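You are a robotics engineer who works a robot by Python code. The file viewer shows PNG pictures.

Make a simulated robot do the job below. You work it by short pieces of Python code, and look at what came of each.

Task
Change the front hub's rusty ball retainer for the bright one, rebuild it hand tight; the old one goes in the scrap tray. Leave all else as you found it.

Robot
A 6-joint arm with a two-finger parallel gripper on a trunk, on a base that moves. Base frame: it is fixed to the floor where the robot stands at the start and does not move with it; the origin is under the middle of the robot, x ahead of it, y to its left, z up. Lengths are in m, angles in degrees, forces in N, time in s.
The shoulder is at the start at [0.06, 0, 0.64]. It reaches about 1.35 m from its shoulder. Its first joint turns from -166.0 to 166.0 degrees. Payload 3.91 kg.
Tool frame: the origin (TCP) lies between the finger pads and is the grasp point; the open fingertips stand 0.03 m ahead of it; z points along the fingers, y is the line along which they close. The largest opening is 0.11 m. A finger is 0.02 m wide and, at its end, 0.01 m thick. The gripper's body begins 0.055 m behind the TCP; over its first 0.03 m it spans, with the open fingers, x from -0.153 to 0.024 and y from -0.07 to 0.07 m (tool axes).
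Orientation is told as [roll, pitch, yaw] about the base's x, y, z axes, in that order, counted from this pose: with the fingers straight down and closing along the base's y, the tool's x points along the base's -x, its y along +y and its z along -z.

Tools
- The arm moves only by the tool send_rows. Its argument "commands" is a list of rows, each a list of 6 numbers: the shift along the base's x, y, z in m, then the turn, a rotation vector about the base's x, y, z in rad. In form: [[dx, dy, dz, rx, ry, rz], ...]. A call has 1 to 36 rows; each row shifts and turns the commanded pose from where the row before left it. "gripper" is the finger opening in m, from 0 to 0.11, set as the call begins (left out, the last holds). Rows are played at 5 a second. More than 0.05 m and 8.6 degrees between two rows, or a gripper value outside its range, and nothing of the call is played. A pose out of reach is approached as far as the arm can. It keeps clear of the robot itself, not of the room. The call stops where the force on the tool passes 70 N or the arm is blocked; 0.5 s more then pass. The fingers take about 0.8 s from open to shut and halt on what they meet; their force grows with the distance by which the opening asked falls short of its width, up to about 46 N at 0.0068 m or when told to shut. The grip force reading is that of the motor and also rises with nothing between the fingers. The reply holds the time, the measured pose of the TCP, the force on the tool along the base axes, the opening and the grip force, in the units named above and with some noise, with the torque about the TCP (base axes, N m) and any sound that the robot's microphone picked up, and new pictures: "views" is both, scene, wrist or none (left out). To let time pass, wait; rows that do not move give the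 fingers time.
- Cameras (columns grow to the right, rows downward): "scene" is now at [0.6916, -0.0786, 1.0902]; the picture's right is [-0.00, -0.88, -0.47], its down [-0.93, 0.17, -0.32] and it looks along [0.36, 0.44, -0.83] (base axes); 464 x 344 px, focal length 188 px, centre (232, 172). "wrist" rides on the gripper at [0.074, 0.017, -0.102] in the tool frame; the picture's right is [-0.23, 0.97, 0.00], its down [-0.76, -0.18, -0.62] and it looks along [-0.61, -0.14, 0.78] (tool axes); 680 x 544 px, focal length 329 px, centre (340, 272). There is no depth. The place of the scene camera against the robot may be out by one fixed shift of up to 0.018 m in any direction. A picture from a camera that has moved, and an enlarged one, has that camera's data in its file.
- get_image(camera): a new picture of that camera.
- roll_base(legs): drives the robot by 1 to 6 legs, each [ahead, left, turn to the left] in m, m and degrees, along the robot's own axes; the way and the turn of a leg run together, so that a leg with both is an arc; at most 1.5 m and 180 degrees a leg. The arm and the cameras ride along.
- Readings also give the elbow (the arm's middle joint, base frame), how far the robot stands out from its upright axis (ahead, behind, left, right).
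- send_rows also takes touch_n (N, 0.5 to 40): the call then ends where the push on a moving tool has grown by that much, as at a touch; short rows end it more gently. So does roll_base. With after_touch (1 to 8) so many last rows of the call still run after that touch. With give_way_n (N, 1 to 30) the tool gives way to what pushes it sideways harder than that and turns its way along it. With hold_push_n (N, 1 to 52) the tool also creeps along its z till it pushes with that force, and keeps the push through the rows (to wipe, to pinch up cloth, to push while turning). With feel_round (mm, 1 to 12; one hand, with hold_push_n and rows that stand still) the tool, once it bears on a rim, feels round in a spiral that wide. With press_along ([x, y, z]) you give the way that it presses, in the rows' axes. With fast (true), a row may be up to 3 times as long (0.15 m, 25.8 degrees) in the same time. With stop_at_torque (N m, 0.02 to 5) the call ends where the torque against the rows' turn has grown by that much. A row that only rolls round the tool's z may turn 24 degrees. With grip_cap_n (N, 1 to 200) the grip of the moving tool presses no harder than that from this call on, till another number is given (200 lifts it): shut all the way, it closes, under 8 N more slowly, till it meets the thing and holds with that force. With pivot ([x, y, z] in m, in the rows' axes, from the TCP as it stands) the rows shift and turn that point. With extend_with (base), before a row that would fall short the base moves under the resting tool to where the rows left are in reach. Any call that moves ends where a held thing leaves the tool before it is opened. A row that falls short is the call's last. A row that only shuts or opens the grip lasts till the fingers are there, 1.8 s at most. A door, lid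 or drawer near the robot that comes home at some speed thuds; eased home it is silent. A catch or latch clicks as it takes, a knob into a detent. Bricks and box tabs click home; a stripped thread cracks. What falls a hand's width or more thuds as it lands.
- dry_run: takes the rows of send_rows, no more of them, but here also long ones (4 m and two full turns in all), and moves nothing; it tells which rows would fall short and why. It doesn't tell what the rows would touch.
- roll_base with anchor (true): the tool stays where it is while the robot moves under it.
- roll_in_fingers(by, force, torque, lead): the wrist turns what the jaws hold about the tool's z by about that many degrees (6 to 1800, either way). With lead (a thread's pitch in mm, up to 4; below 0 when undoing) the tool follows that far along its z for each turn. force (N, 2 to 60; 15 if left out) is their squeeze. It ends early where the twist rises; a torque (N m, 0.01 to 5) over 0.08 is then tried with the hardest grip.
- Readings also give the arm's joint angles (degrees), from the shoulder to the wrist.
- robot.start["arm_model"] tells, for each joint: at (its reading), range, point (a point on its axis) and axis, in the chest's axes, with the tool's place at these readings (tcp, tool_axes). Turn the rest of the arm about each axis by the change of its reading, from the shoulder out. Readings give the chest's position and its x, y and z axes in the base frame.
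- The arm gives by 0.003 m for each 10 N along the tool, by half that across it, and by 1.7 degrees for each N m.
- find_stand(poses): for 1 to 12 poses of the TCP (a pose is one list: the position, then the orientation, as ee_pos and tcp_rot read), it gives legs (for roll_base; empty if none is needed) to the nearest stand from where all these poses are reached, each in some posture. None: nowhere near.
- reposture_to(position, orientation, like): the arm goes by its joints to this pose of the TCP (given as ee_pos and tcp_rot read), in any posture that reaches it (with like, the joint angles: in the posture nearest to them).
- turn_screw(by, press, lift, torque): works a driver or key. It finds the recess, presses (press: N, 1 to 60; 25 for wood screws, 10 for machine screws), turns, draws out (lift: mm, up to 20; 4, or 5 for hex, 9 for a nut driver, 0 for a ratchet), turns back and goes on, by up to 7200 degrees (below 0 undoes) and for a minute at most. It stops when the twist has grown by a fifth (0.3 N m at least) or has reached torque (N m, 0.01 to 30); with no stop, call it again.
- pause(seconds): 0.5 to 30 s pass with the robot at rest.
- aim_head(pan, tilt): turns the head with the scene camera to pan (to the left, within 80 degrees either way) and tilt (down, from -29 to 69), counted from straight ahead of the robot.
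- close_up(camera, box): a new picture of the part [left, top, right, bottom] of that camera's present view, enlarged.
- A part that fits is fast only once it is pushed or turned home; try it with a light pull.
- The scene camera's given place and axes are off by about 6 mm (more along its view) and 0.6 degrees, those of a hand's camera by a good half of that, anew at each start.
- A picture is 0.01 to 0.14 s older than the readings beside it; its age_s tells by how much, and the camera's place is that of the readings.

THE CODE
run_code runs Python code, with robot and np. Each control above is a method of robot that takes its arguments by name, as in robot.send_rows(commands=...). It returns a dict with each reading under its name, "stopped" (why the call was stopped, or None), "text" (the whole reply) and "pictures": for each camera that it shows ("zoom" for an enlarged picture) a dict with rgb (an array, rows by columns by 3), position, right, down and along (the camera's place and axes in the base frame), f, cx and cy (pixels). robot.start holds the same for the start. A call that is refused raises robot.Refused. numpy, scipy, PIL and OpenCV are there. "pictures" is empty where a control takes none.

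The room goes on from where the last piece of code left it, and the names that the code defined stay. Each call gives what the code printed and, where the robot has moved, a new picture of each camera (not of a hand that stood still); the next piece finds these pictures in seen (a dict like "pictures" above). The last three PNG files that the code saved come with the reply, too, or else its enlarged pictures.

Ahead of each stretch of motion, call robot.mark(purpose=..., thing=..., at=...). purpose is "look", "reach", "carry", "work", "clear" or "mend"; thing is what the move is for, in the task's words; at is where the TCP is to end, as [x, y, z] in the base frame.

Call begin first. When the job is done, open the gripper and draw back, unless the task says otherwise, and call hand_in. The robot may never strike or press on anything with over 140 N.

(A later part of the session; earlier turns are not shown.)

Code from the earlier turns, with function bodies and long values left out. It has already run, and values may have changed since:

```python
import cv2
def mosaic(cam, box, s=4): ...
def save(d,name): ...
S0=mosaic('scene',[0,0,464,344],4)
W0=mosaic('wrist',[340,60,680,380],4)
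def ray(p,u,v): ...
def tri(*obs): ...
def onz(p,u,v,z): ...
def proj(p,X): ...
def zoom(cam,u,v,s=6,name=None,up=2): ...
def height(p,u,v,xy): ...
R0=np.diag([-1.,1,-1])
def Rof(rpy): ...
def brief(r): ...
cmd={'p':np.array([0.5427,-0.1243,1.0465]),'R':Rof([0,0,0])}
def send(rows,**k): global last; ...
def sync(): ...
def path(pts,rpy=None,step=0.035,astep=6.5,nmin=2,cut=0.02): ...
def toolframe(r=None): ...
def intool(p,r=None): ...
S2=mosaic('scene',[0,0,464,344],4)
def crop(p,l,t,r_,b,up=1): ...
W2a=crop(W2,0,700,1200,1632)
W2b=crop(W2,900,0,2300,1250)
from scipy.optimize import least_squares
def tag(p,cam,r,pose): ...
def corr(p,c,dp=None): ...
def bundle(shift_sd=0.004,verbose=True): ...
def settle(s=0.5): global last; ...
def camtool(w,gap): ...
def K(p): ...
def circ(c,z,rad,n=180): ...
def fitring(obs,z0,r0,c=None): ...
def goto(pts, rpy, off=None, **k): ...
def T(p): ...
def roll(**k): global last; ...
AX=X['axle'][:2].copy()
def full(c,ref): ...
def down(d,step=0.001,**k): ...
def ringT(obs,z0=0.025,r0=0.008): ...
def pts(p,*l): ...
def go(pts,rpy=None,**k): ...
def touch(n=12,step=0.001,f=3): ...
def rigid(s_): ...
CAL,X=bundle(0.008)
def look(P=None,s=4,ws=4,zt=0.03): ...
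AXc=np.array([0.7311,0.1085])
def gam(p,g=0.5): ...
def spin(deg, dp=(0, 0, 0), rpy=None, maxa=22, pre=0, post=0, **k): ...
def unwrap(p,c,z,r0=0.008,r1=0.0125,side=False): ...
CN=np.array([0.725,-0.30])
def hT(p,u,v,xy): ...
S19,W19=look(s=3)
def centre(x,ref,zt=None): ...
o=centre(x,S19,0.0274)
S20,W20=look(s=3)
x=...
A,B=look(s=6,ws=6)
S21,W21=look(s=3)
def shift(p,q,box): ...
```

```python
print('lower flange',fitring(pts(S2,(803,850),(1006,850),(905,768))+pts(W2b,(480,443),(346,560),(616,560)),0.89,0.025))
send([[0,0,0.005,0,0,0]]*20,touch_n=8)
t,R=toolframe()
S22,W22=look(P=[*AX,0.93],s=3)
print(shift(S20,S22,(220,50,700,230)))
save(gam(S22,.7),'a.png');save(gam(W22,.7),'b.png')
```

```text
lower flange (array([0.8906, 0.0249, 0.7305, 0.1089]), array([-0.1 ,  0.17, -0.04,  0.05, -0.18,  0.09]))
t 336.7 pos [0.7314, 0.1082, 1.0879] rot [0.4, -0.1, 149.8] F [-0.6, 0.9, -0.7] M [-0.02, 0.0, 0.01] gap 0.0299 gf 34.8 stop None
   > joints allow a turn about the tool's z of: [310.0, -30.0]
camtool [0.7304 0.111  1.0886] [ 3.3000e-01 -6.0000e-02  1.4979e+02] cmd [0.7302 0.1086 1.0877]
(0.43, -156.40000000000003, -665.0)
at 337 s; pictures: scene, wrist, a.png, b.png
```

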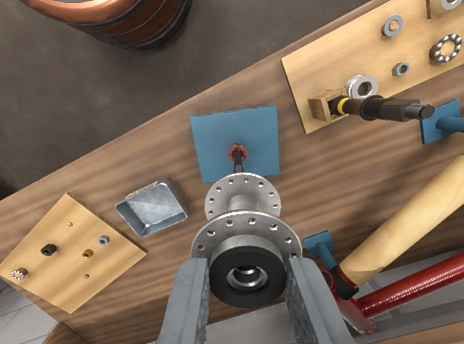

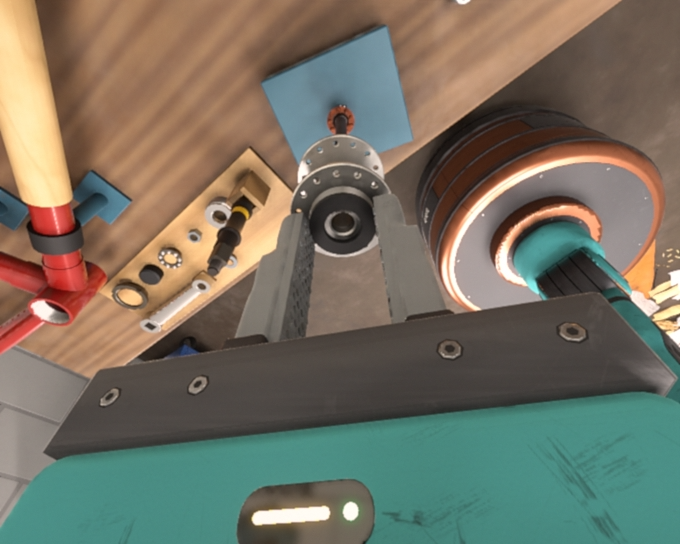

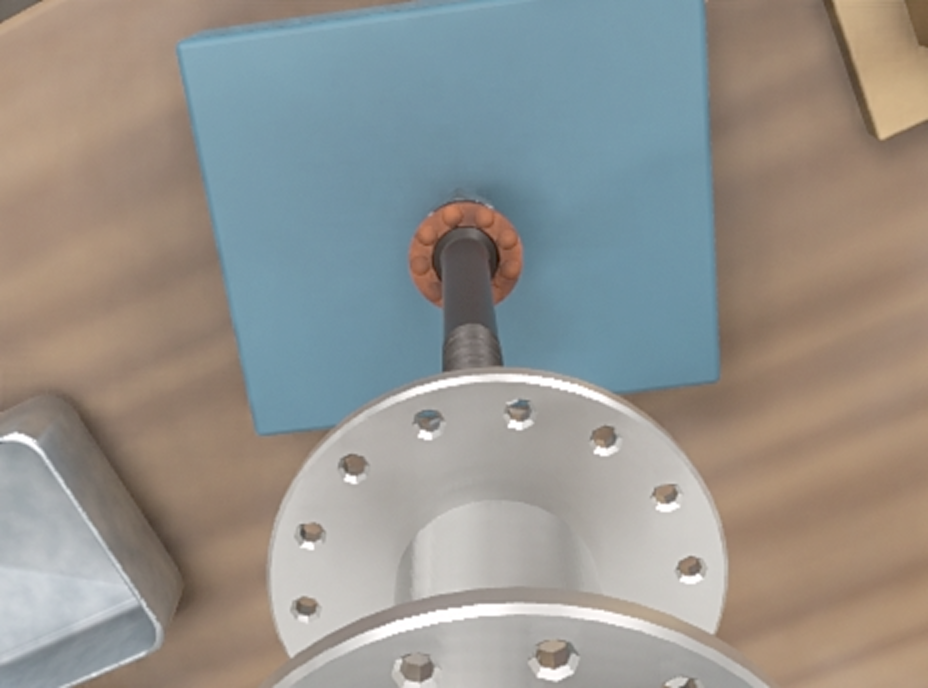

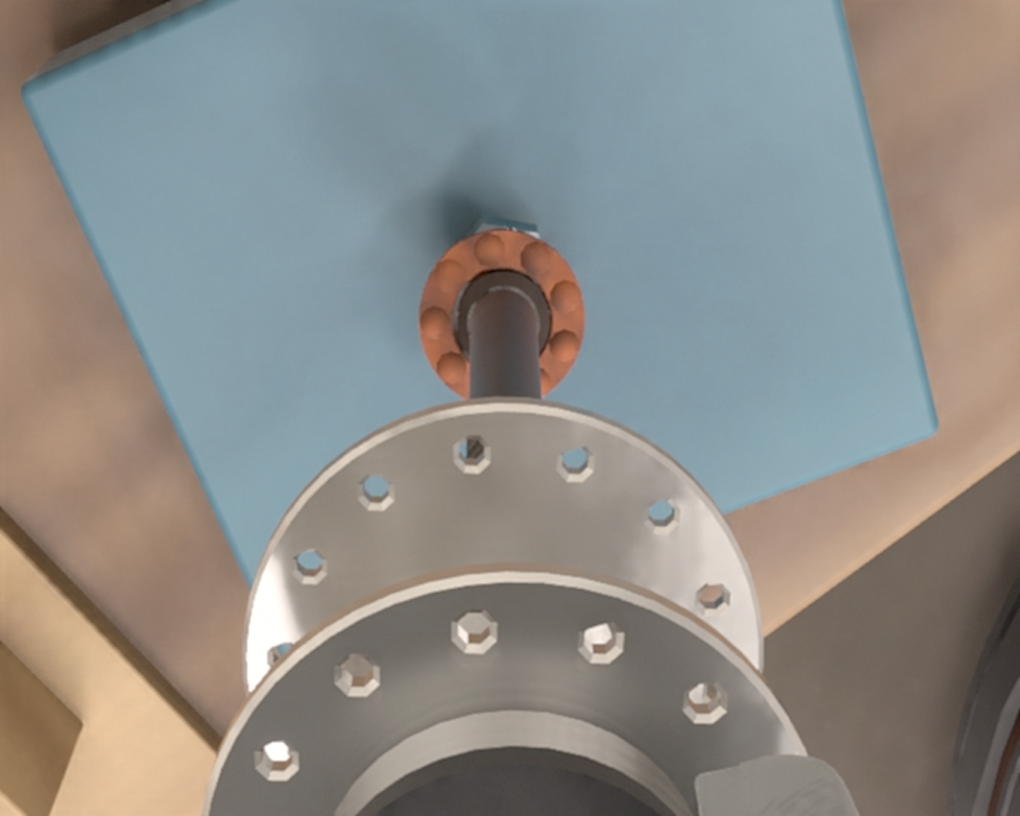

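```python
print('rusty',fitring(pts(S22,(409,260),(523,257),(466,201),(440,306),(497,304))+pts(W22,(419,318),(585,318),(502,230),(462,396),(545,394)),0.88,0.011))
PG=X['peg1'][:2].copy()
robot.mark(purpose='carry',thing='front hub shell',at=[*PG,0.918])
go([[0.72,-0.03,1.088],[*PG,1.03],[*PG,0.99]],[0.2,0,40],step=0.026,astep=7,cut=0.03)
S23,W23=look(P=X['peg1'],s=4)
```

```text
rusty (array([0.8814, 0.0122, 0.7299, 0.1113]), array([-0.12,  0.06,  0.13, -0.09,  0.27, -0.18,  0.1 , -0.04, -0.14,
        0.01]))
t 342.3 pos [0.7043, -0.2307, 0.9893] rot [0.1, 0.3, 40.1] F [-0.2, -0.3, -0.1] M [0.01, 0.01, -0.01] gap 0.0299 gf 35.1 stop None
   > joints allow a turn about the tool's z of: [230.0, -110.0]
camtool [ 0.7044 -0.2299  0.9898] [ 0.17  0.38 40.11] cmd [ 0.7046 -0.2286  0.99  ]
at 342 s; pictures: scene, wrist, a.png, b.png
```

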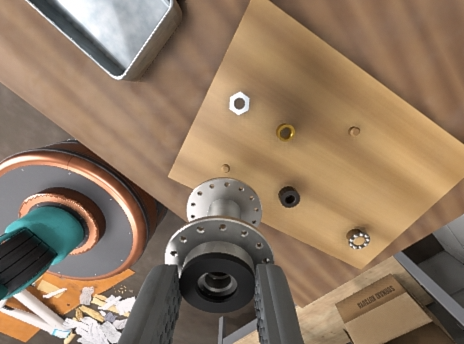

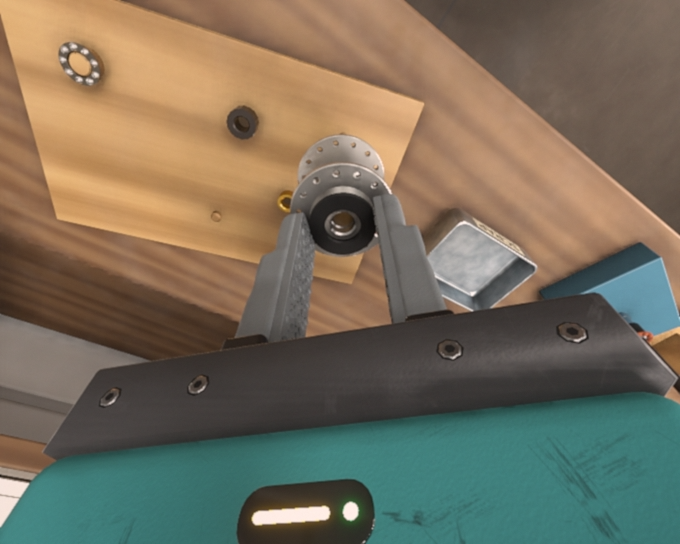

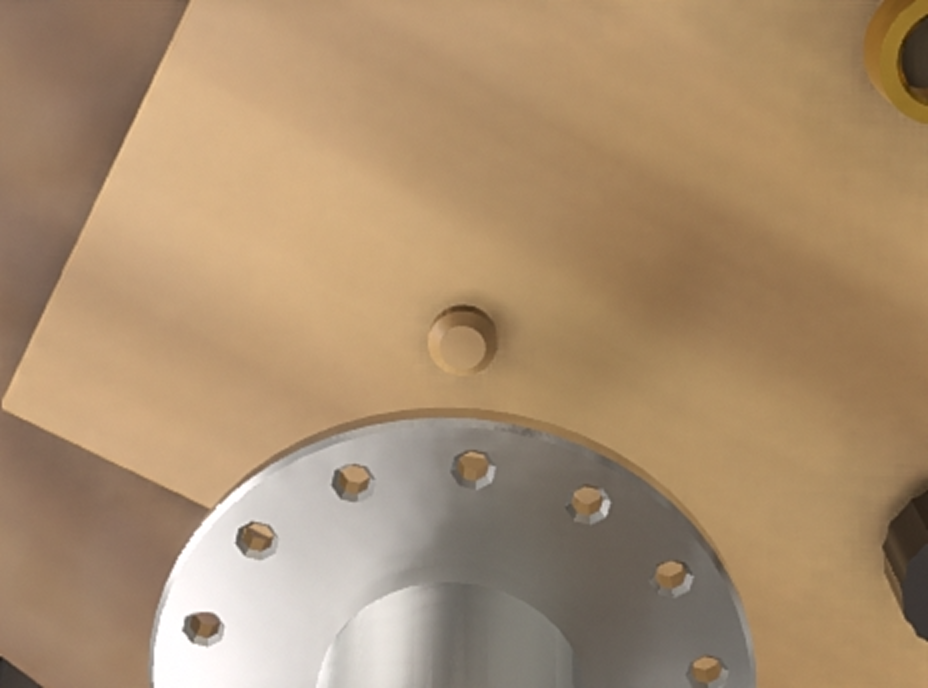

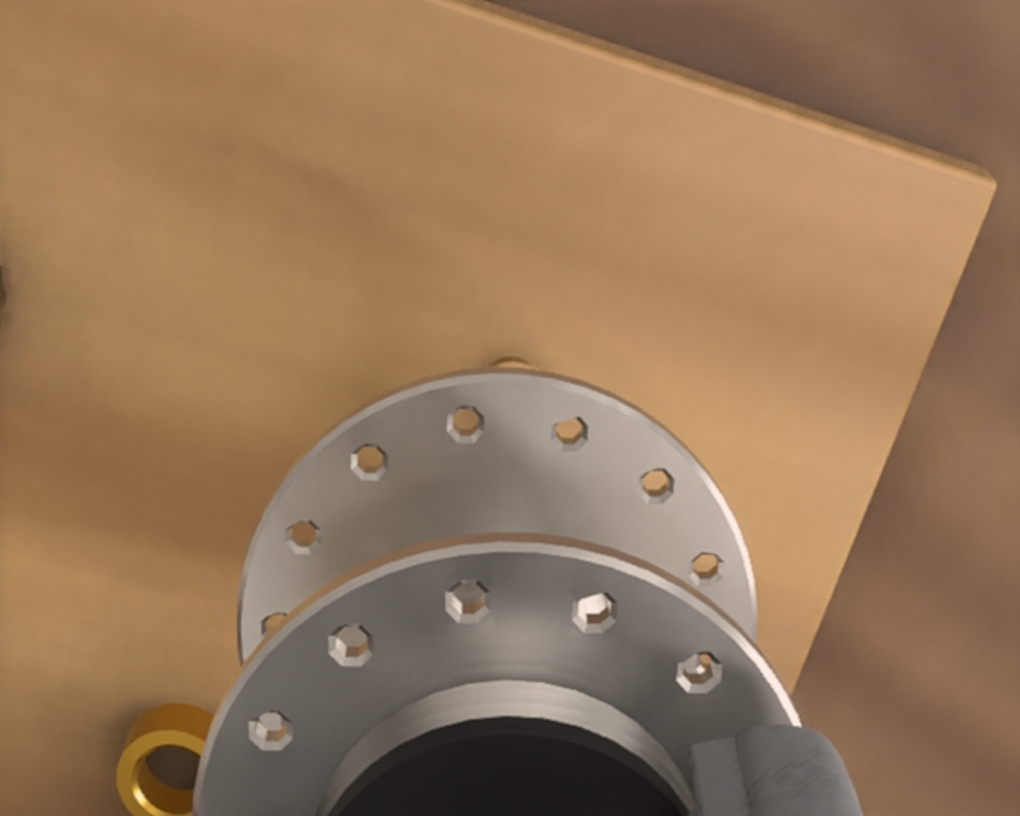

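```python
print('lower flange');x=ringT(pts(S23,(455,417),(151,650),(755,660),(250,478),(660,490))+pts(W23,(505,373),(241,610),(756,610),(330,436),(680,440)),0.08,0.025)
print('corner',tri((K(S23),2,408),(K(W23),996,184)))
print('peg',onz(K(S23),462,348,0.8333),onz(K(S23),462,340,0.831),onz(K(W23),511,386,0.831))
Sb,Wb=look(P=X['post'],s=8,ws=8)
```

```text
lower flange
tool mm [-0.14 -0.74 79.9  24.86] base off [ 3.00e-02 -6.40e-01 -7.99e+01] base [ 0.7044 -0.2305  0.9099] res 0.29
corner (array([ 0.6559, -0.1876,  0.8287]), [0.0001, 0.0001])
peg [ 0.704  -0.2288  0.8333] [ 0.7041 -0.2286  0.831 ] [ 0.7027 -0.2294  0.831 ]
camtool [ 0.7044 -0.2299  0.9898] [ 0.17  0.38 40.11] cmd [ 0.7046 -0.2286  0.99  ]
at 342 s; pictures: a.png, b.png
```

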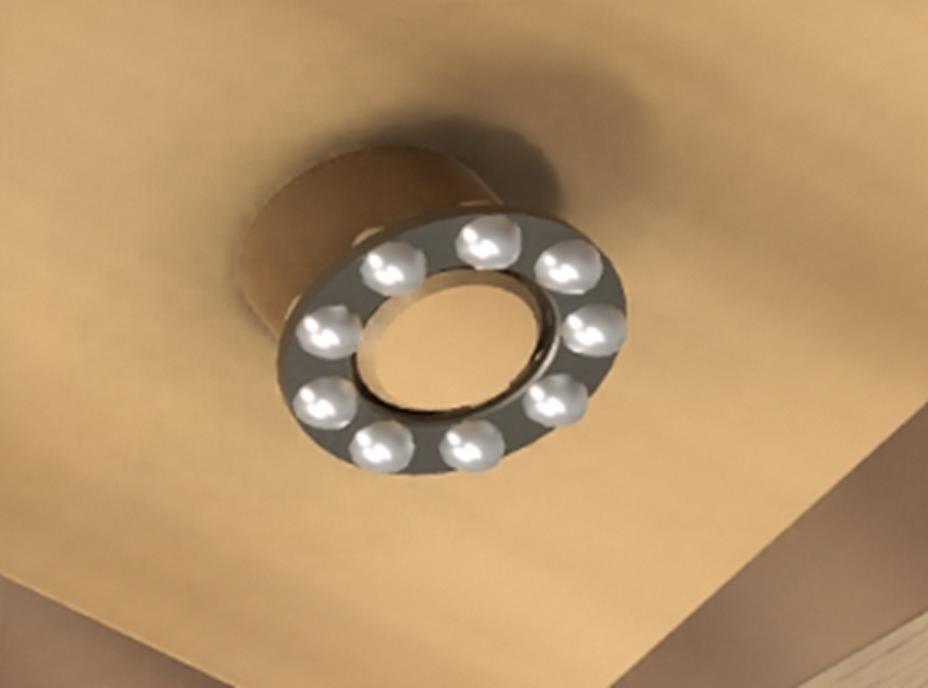

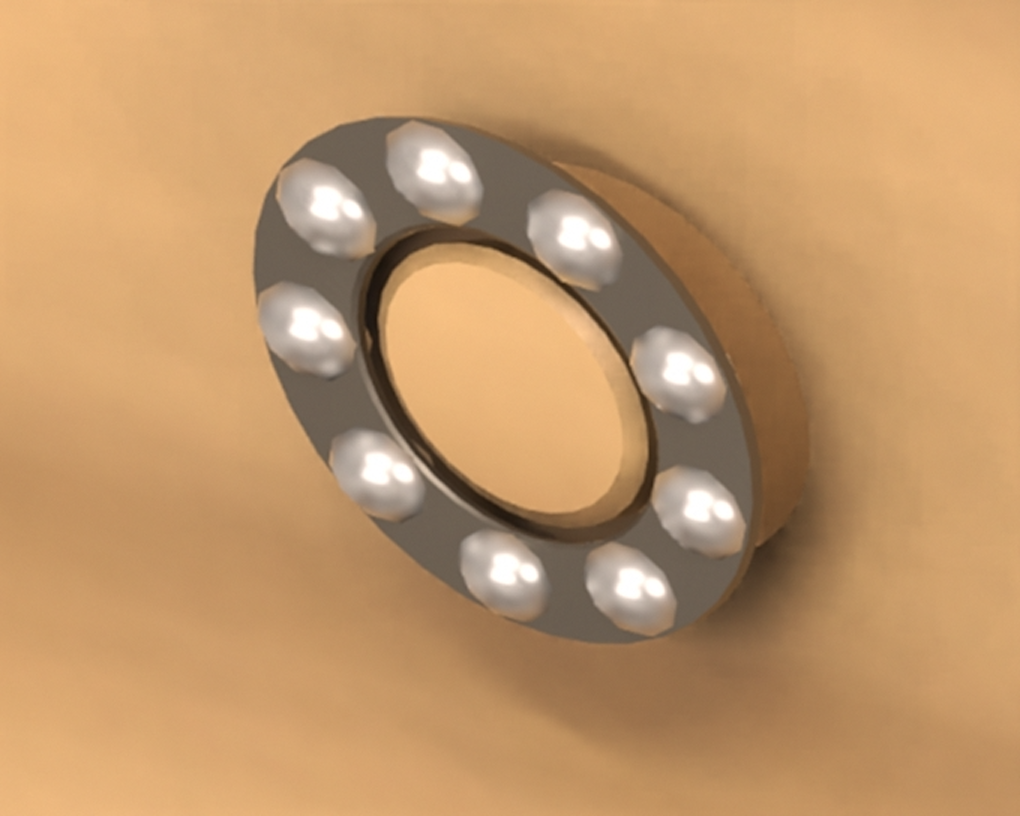

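```python
def fitring(obs,z0,r0,c0):
    def f(x):
        out=[]
        for p,u,v in obs:
            o,d=ray(K(p),u,v);P=o+d*(x[2]-o[2])/d[2];out.append(np.linalg.norm(P[:2]-x[:2])-x[3])
        return np.array(out)*1000
    s=least_squares(f,[c0[0],c0[1],z0,r0],x_scale=0.001)
    t,R=toolframe(obs[0][0]['r'])
    print('base',s.x.round(4),'tool mm',(R.T@(s.x[:3]-t)*1000).round(2),'res',np.abs(s.fun).max().round(2));return s.x
BR=fitring(pts(Sb,(279,365),(627,300),(410,475),(500,212))+pts(Wb,(253,265),(395,117),(754,490),(610,644),(300,445)),0.84,0.012,X['post'])
fitring(pts(Sb,(239,265),(385,145),(280,183),(465,165))+pts(Wb,(810,450),(760,290),(660,195),(785,520)),0.83,0.01,X['post'])
xy=cmd['p'][:2]+[-0.0009,0.0015]
go([[*xy,0.925]],step=0.018)
touch(11)
S24,W24=look(s=2,ws=2,zt=0.06)
```

```text
base [ 0.7373 -0.4051  0.8404  0.0123] tool mm [  86.71 -155.57  149.49] res 0.51
base [ 0.7371 -0.4052  0.8291  0.0095] tool mm [  86.83 -155.62  160.75] res 0.19
t 344.0 pos [0.7043, -0.2283, 0.9243] rot [0.1, 0.4, 40.1] F [0.4, 0.0, -0.9] M [0.03, -0.03, 0.01] gap 0.0299 gf 35.1 stop None
   > joints allow a turn about the tool's z of: [230.0, -110.0]
t 345.8 pos [0.7029, -0.2282, 0.9229] rot [0.1, 0.3, 40.1] F [-0.5, 0.5, -1.5] M [0.03, 0.0, -0.01] gap 0.0299 gf 35.1 stop stopped in row 7: the force on the tool changed by as much as was asked; the commanded pose now lies on the row's line, as far along as the tool got
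   > joints allow a turn about the tool's z of: [230.0, -110.0]
   > stopped in row 7: the force on the tool changed by as much as was asked; the commanded pose now lies on the row's line, as far along as the tool got
camtool [ 0.7046 -0.2272  0.9232] [ 0.24  0.27 40.1 ] cmd [ 0.7037 -0.2271  0.9223]
at 346 s; pictures: scene, wrist, a.png, b.png
```

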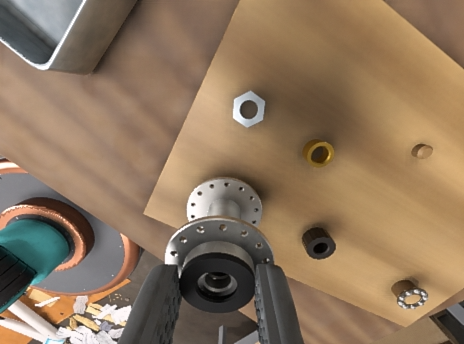

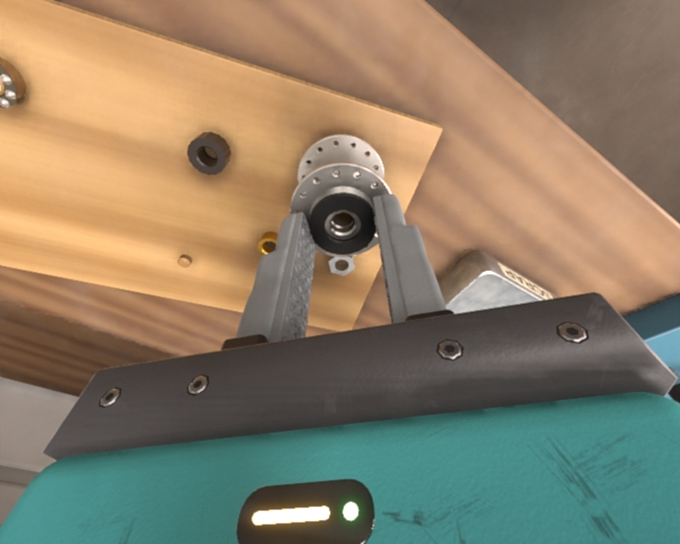

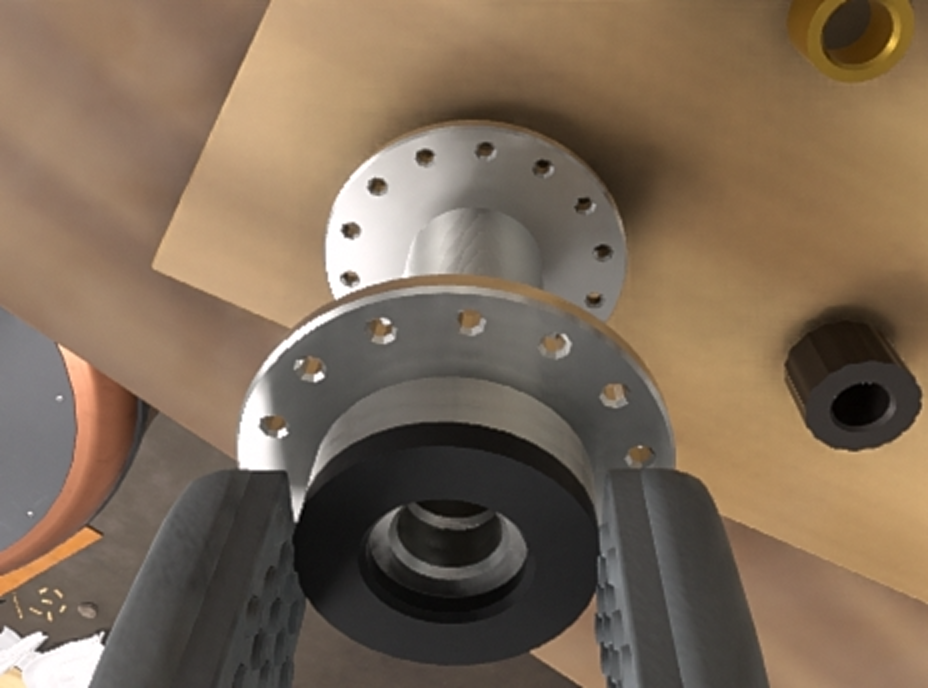

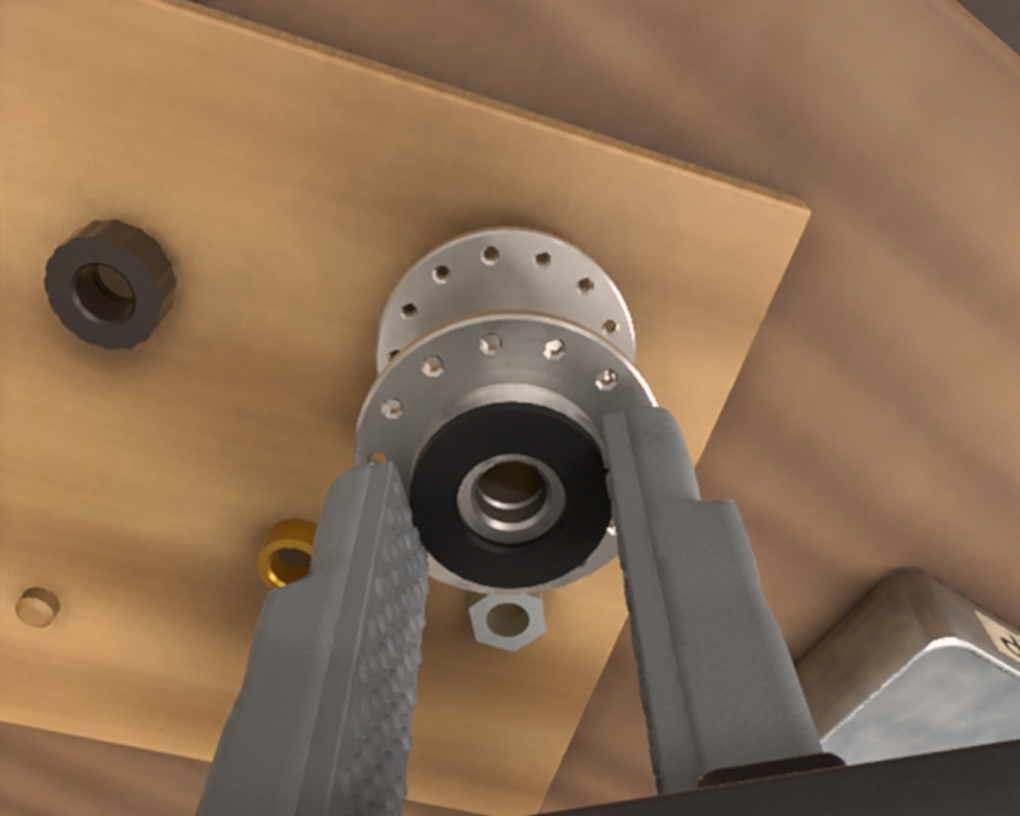

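```python
c23=tri((K(S23),2,408),(K(W23),996,184))[0];c24=tri((K(S24),152,267),(K(W24),811,211));print(c23,c24)
t,R=toolframe(S24['r']);print('shell bottom',t+R@[-0.00014,-0.0008,0.089],'peg',np.array([0.7035,-0.229,0.83])+c24[0]-c23)
print('board in tool',R.T@(c24[0]-t))
def oncyl(p,u,v,c,rad):
    o,d=ray(K(p),u,v);e=o[:2]-c;A=d[:2]@d[:2];B=2*e@d[:2];C=e@e-rad*rad;s=(-B-np.sqrt(B*B-4*A*C))/2/A;return (o+s*d).round(4)
for u,v in((1030,432),(1130,372),(1240,345)):print('cup lower edge',oncyl(W0,960+(u-750)/5,700+v/5,AX,0.015))
for u,v in((1100,472),(1250,384),(1400,335)):print('flange lower edge',oncyl(W0,960+(u-750)/5,700+v/5,AX,0.025))
for u,v in((1100,520),(1250,425),(1400,373)):print('flange upper edge',oncyl(W0,960+(u-750)/5,700+v/5,AX,0.0245))
for u,v in((980,373),(1060,333),(1150,315)):print('cone lower edge',oncyl(W0,960+(u-750)/5,700+v/5,AX,0.0103))
print('cone top');fitring(pts(S24,(802,405),(922,400),(865,449),(860,360))+pts(W24,(45,290),(110,349),(162,298),(100,237)),0.844,0.0104,CN)
```

```text
[ 0.6559 -0.1876  0.8287] (array([ 0.6571, -0.1873,  0.8292]), [0.0001, 0.0001])
shell bottom [ 0.70464913 -0.22768001  0.8341756 ] peg [ 0.7047 -0.2287  0.8305]
board in tool [0.01019633 0.06069365 0.09428333]
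cup lower edge [0.7196 0.0991 0.877 ]
cup lower edge [0.7169 0.1033 0.8768]
cup lower edge [0.7157 0.1077 0.8774]
flange lower edge [0.7113 0.0934 0.8896]
flange lower edge [0.7076 0.0995 0.8892]
flange lower edge [0.7059 0.1056 0.8894]
flange upper edge [0.7126 0.0927 0.8916]
flange upper edge [0.7085 0.0987 0.8911]
flange upper edge [0.7066 0.1046 0.8914]
cone lower edge [0.723  0.1024 0.8681]
cone lower edge [0.721  0.1056 0.8684]
cone lower edge [0.7203 0.1094 0.8689]
cone top
base [ 0.7259 -0.2998  0.8437  0.0105] tool mm [ 30.04 -69.61  79.35] res 0.24
at 346 s; pictures: none, as the robot has not moved
```

```python
def path(pts,rpy=None,step=0.035,astep=6.5,nmin=2,cut=0.02,win=(0,1)):
    P=[cmd['p']]+[np.array(p,float) for p in pts]
    Q=[P[0]]
    for a,b,c in zip(P,P[1:],P[2:]):
        k=min(cut,np.linalg.norm(b-a)/2,np.linalg.norm(c-b)/2)
        s=b+(a-b)*k/np.linalg.norm(a-b);e=b+(c-b)*k/np.linalg.norm(c-b)
        Q+=[(1-t)**2*s+2*t*(1-t)*b+t*t*e for t in np.linspace(0,1,9)]
    Q=np.array(Q+[P[-1]]);L=np.r_[0,np.cumsum(np.linalg.norm(np.diff(Q,axis=0),axis=1))]
    rv=np.zeros(3) if rpy is None else (Rof(rpy)*cmd['R'].inv()).as_rotvec()
    n=min(36,max(nmin,int(np.ceil(1.5*L[-1]/step)),int(np.ceil(1.5*np.degrees(np.linalg.norm(rv))/astep/(win[1]-win[0])))))
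    t=np.linspace(0,1,n+1);s=3*t*t-2*t**3
    if n==36:
        v=np.minimum(1,np.minimum(np.arange(n)+.5,n-.5-np.arange(n))/7);s=np.r_[0,np.cumsum(v)]/v.sum()
    X_=np.stack([np.interp(s*L[-1],L,Q[:,i]) for i in range(3)],1)
    return np.c_[np.diff(X_,axis=0),np.outer(np.diff(np.clip((s-win[0])/(win[1]-win[0]),0,1)),rv)]
def go(pts,rpy=None,dry=False,**k):
    pk={a:k.pop(a) for a in('step','astep','nmin','cut','win') if a in k}
    rows=path(pts,rpy,**pk)
    t=robot.dry_run(commands=rows.tolist())['text']
    if dry: print(len(rows),np.degrees(np.linalg.norm(rows[:,3:],axis=1).max()).round(1),t)
    assert 'every row is in reach' in t,t
    if dry:return
    r=send(rows,**k)
    assert r['stopped'] is None and 'out of reach' not in r['text']
    return r
LEAN=[0,27,-110];G=np.array([-0.002,0,0.026]);RL=Rof(LEAN).as_matrix()@R0
def tl(P):return np.array(P)-RL@G
way=[[*cmd['p'][:2],0.99],tl([*AXc,1.02]),tl([*AXc,0.905])]
go(way,LEAN,dry=True,step=0.03,astep=8,win=(0.04,0.78),cut=0.025)
robot.mark(purpose='clear',thing='front hub shell',at=[*PG,0.95])
send([[0,0,-0.0007,0,0,0],[0]*6,[0]*6],gripper=0.04)
SHPOSE=cmd['p'].copy()
robot.mark(purpose='reach',thing='rusty ball retainer',at=list(tl([*AXc,0.8805])))
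go(way,LEAN,step=0.03,astep=8,win=(0.04,0.78),cut=0.025)
S25,W25=look(P=[*AX,0.89],s=3,ws=3)
```

```text
36 7.0 every row is in reach
t 346.9 pos [0.7037, -0.2285, 0.922] rot [0.2, 0.3, 40.1] F [-1.0, -0.3, -0.1] M [0.01, 0.01, 0.02] gap 0.0401 gf 0.0 stop None
   > mean force: [0.07, 0.07, -0.12]
   > joints allow a turn about the tool's z of: [230.0, -110.0]
t 355.2 pos [0.7277, 0.098, 0.9289] rot [-0.2, 27.1, -110.0] F [0.1, -0.6, -0.3] M [0.02, 0.0, 0.02] gap 0.0401 gf 0.1 stop None
   > joints allow a turn about the tool's z of: [70.0, -270.0]
camtool [0.727  0.0986 0.9288] [  -0.4    27.23 -110.05] cmd [0.7277 0.0991 0.9291]
at 355 s; pictures: scene, wrist, a.png, b.png
```

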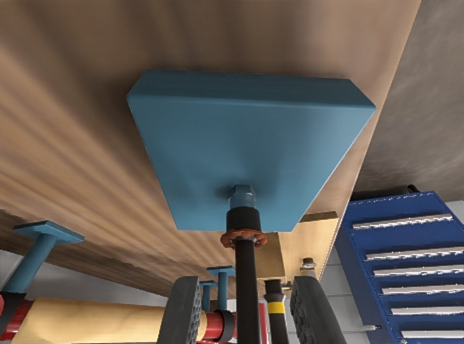

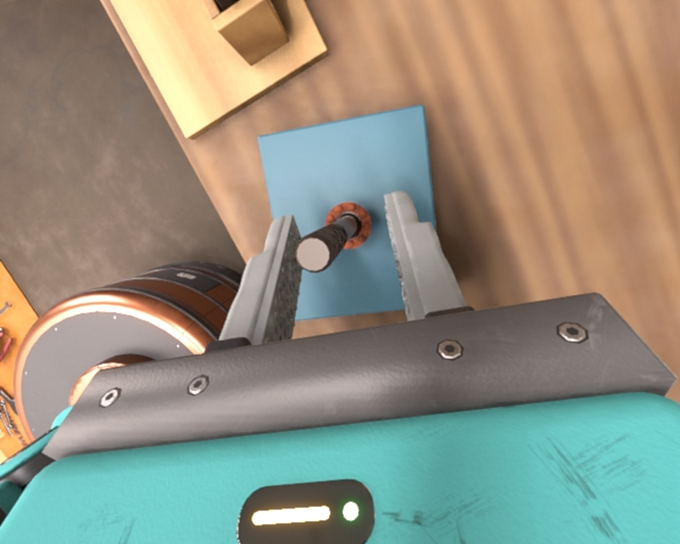

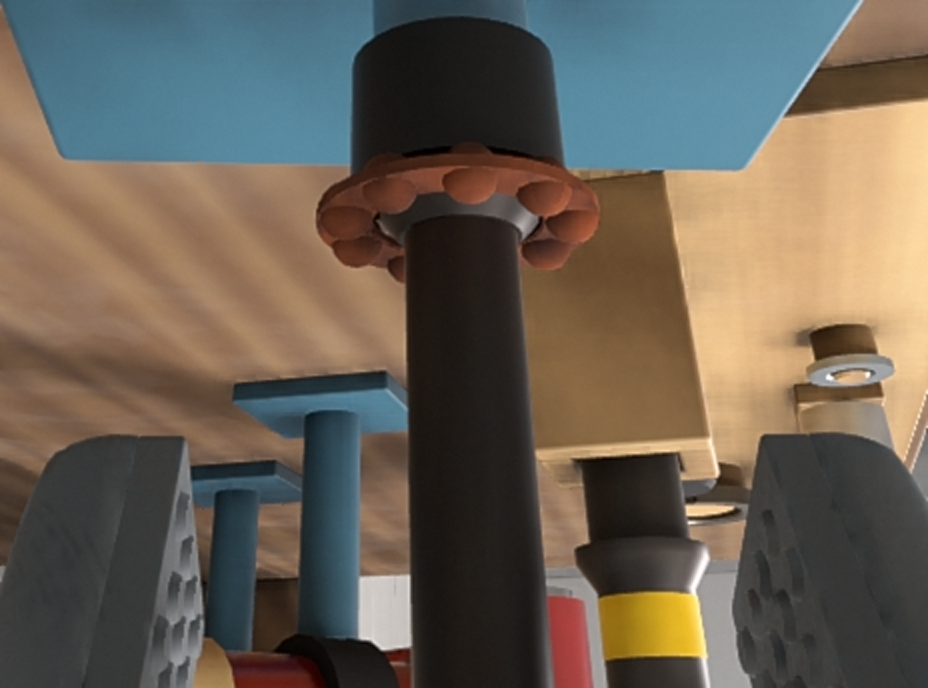

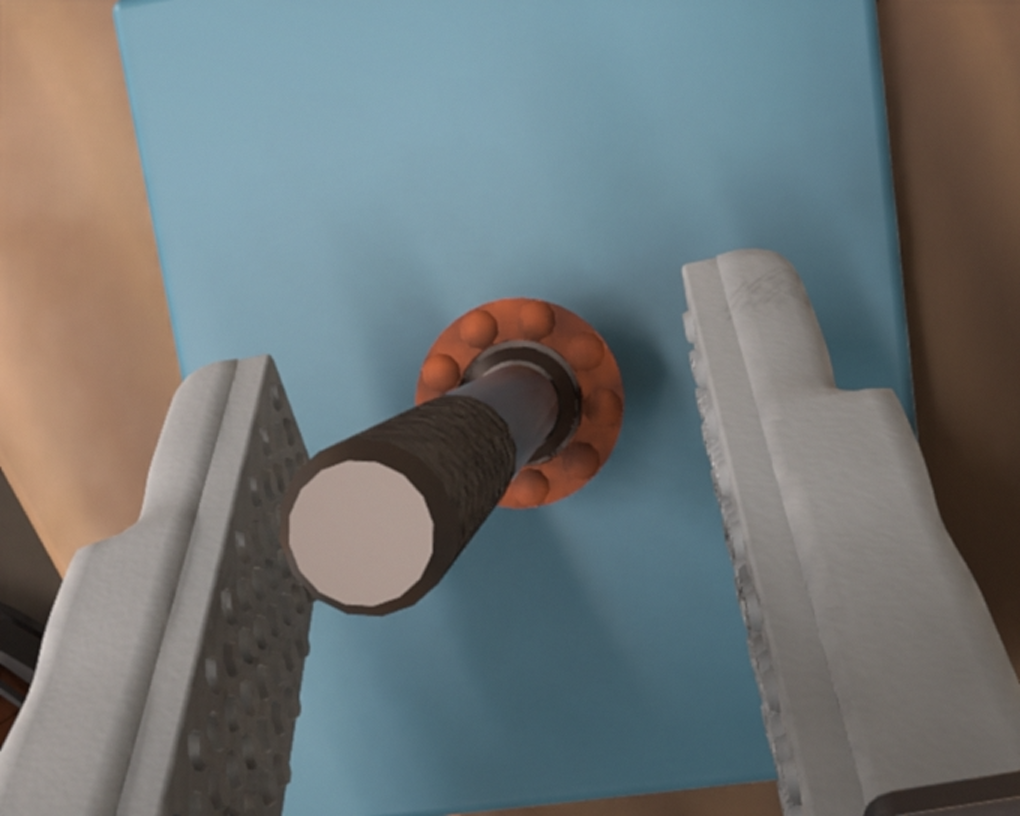

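```python
RR=fitring(pts(S25,(316,220),(600,212),(462,166))+pts(W25,(520,298),(624,403),(520,508),(416,400),(595,331),(595,476),(447,329)),0.881,0.012,AX)
t,R=toolframe(S25['r']);Gw=t+R@G;print(Gw,'axle top',onz(K(W25),361,533,0.9767))
d=RR[:3]-[0,0,0.0005]-Gw;print(d)
assert np.abs(d[:2]).max()<0.004
go([cmd['p']+d],gripper=0.034,step=0.01,touch_n=6)
S26,W26=look(P=RR[:3],s=3,ws=3)
```

```text
base [0.7306 0.1089 0.8806 0.0122] tool mm [-12.33   0.17  47.88] res 0.05
[0.73027085 0.10817146 0.90475748] axle top [0.7308 0.109  0.9767]
[ 0.00030464  0.00076906 -0.02468412]
t 356.7 pos [0.7274, 0.0989, 0.9038] rot [-0.3, 27.1, -109.9] F [-0.5, 0.3, 0.2] M [0.0, -0.01, 0.01] gap 0.0335 gf 0.1 stop None
   > joints allow a turn about the tool's z of: [70.0, -270.0]
camtool [0.7271 0.0979 0.9043] [  -0.5    27.22 -109.91] cmd [0.728  0.0999 0.9044]
at 357 s; pictures: scene, wrist, a.png, b.png
```

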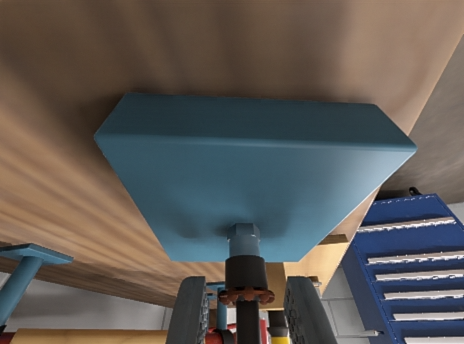

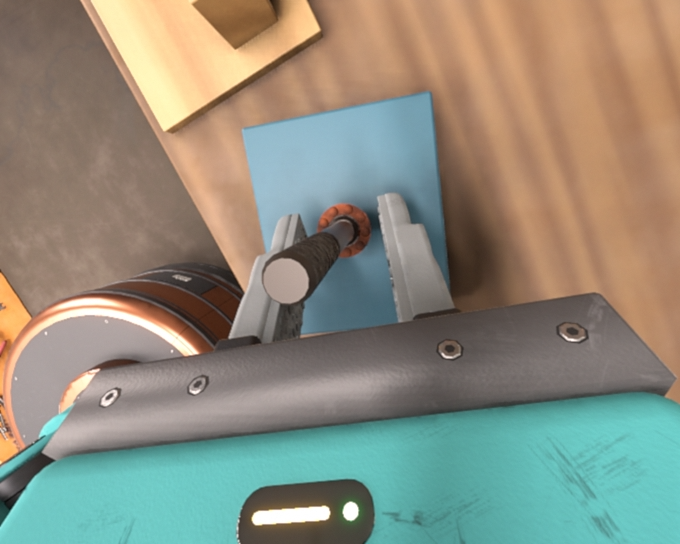

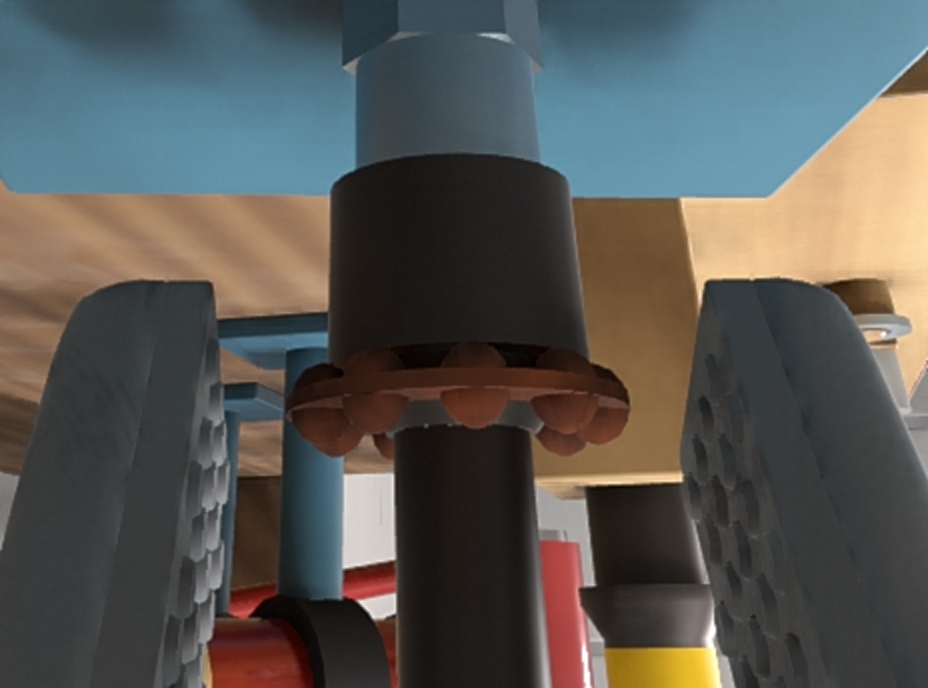

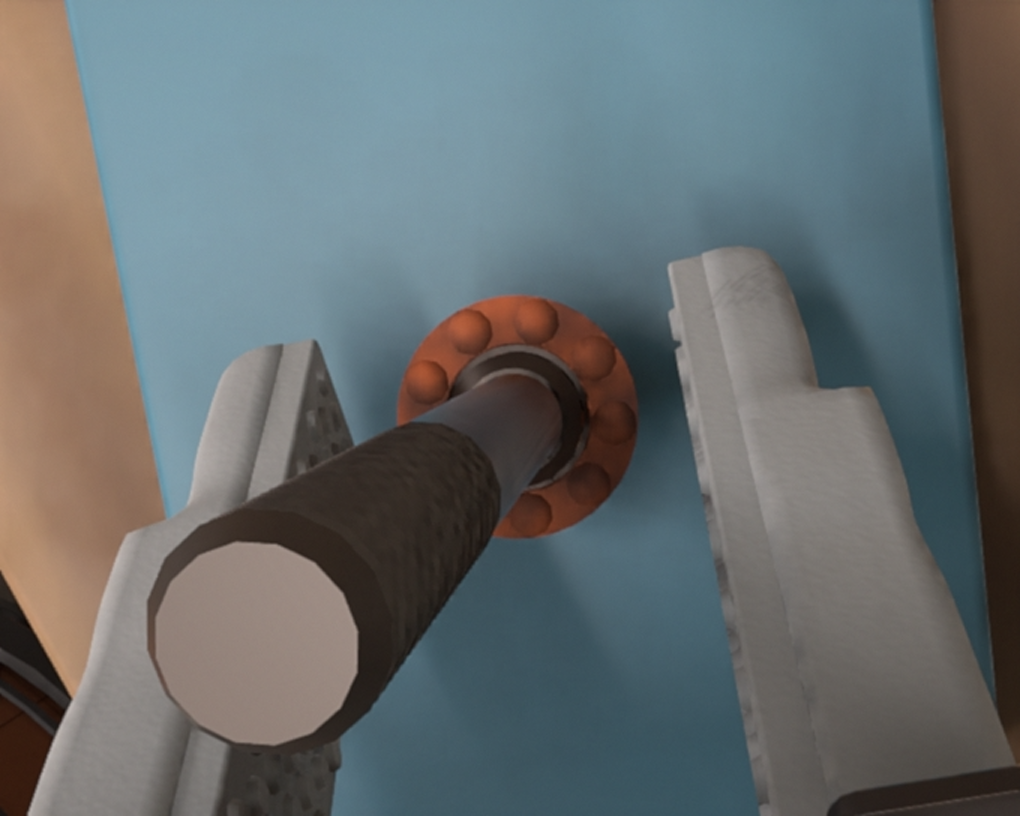

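```python
RR=fitring(pts(S26,(285,417),(631,410),(470,386))+pts(W26,(517,294),(638,415),(522,538),(397,415),(602,330),(603,503),(432,330)),0.881,0.012,AX)
t,R=toolframe(S26['r']);d=RR[:3]-[0,0,0.0005]-(t+R@G);print(d)
assert np.abs(d).max()<0.002
send([[d[0],d[1],0,0,0,0]]+[[0]*6]*4,gripper=0.0,grip_cap_n=15)
RETPOSE=cmd['p'].copy()
robot.mark(purpose='carry',thing='rusty ball retainer',at=list(tl([0.753,-0.058,0.83])))
send([[0,0,0.003,0,0,0]]*5,touch_n=6)
S27,W27=look(s=3,ws=3,zt=0.026)
```

```text
base [0.7307 0.1077 0.8809 0.0122] tool mm [-1.42  0.21 25.63] res 0.08
[3.21525382e-04 2.49258450e-04 9.31899087e-05]
t 358.4 pos [0.7274, 0.099, 0.9043] rot [0.0, 27.0, -109.8] F [0.8, 0.1, 0.5] M [0.03, 0.01, -0.02] gap 0.0235 gf 13.4 stop None
   > mean force: [0.08, -0.47, 0.28]
   > joints allow a turn about the tool's z of: [70.0, -270.0]
t 359.9 pos [0.7274, 0.1, 0.9201] rot [0.0, 27.0, -109.8] F [-0.4, 0.1, 0.4] M [0.01, 0.02, 0.0] gap 0.0235 gf 13.0 stop None
   > joints allow a turn about the tool's z of: [70.0, -270.0]
camtool [0.7287 0.0995 0.9203] [-4.0000e-02  2.7140e+01 -1.0985e+02] cmd [0.7283 0.1001 0.9194]
at 360 s; pictures: scene, wrist, a.png, b.png
```

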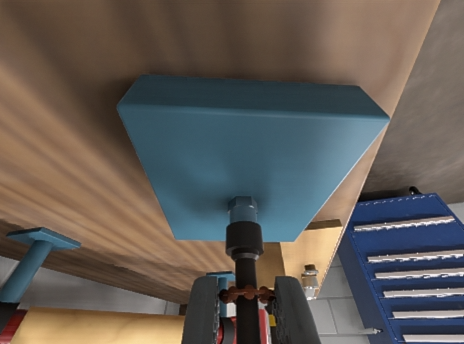

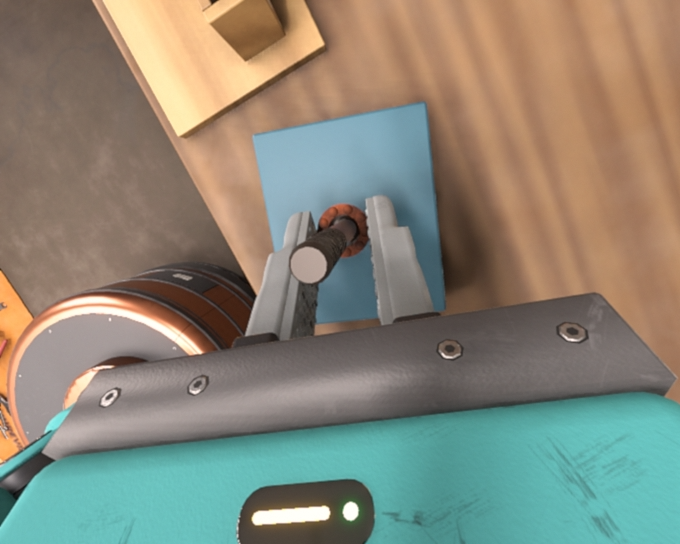

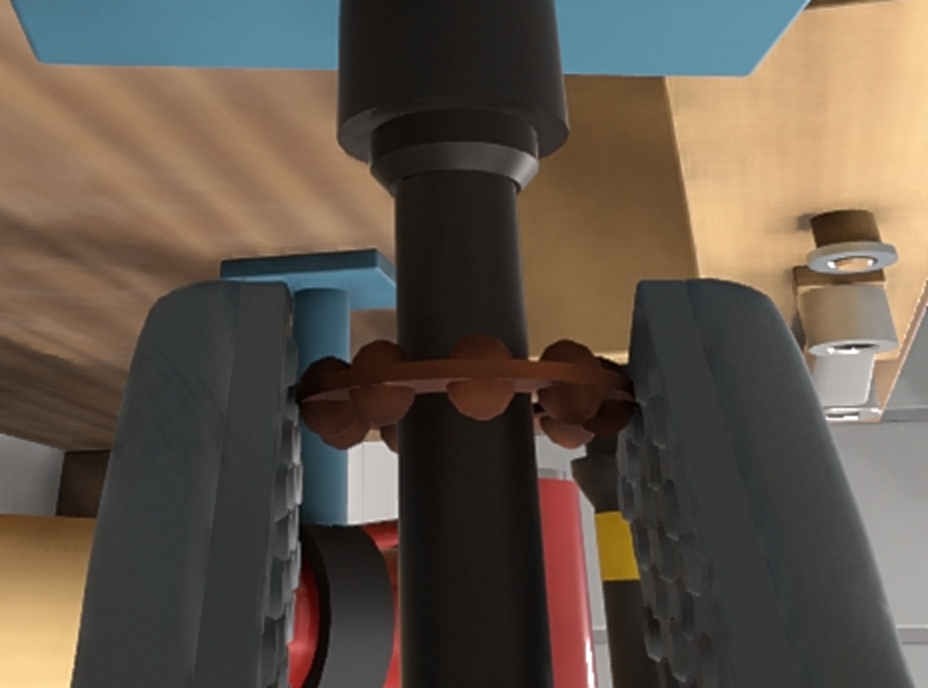

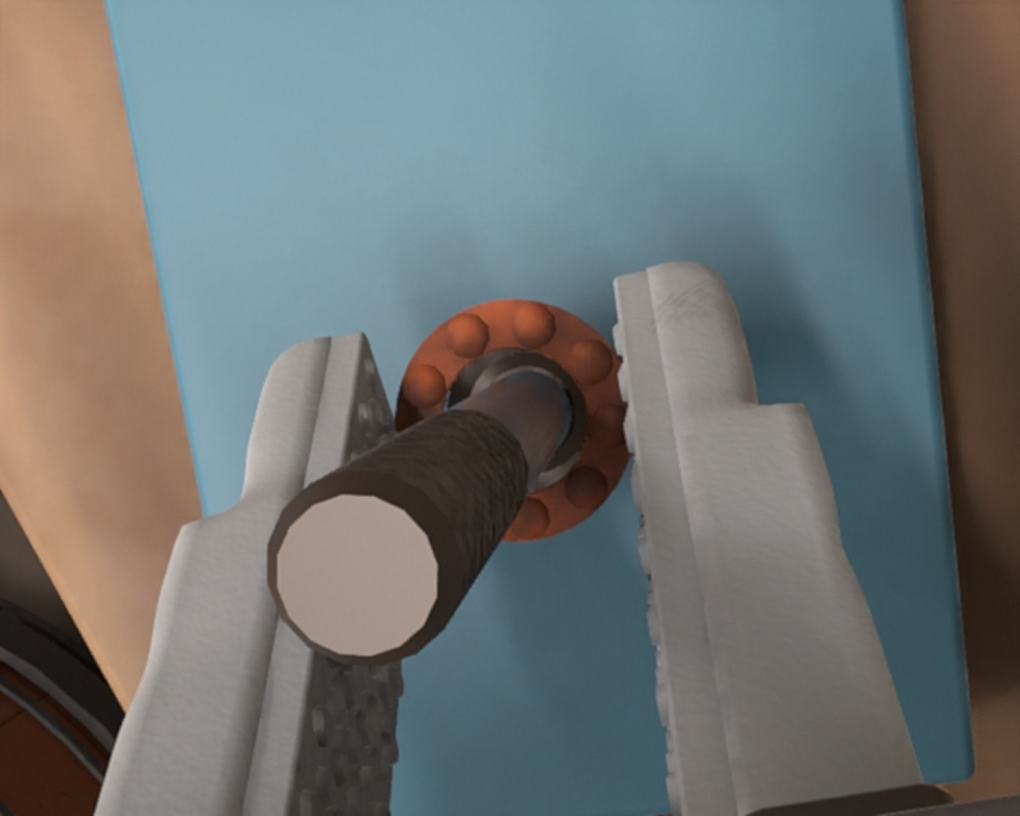

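```python
c1=tri((K(S2),1324,653),(K(W2a),928,128));c2=tri((K(S2),1674,550),(K(W2a),669,296));c3=tri((K(S2),1655,282),(K(W2a),862,464))
print(c1,c2,c3)
TR=(c1[0]+c3[0])[:2]/2;print(TR)
assert abs(c1[0][2]-0.85)<0.007 and np.linalg.norm(TR-[0.753,-0.06])<0.02
xy=cmd['p'][:2].copy()
way=[[*xy,1.055],[*TR,1.02],[*TR,0.875]]
go(way,[0,0,-95],dry=True,step=0.022,win=(0.33,0.85),cut=0.028)
go(way,[0,0,-95],step=0.022,win=(0.33,0.85),cut=0.028)
S28,W28=look(s=2,ws=2)
```

```text
(array([ 0.7226, -0.0183,  0.8478]), [0.001, 0.001]) (array([ 0.7147, -0.11  ,  0.8512]), [0.0008, 0.0008]) (array([ 0.7835, -0.1151,  0.8518]), [0.0011, 0.0011])
[ 0.75305 -0.0667 ]
30 3.0 every row is in reach
t 366.3 pos [0.7524, -0.0673, 0.8746] rot [-0.1, 0.1, -94.9] F [-0.4, 0.6, -0.8] M [0.0, 0.01, 0.03] gap 0.0235 gf 12.8 stop None
   > joints allow a turn about the tool's z of: [80.0, -260.0]
camtool [ 0.7528 -0.0685  0.8756] [ -0.11   0.12 -94.96] cmd [ 0.753  -0.0667  0.875 ]
at 366 s; pictures: scene, wrist, a.png, b.png
```

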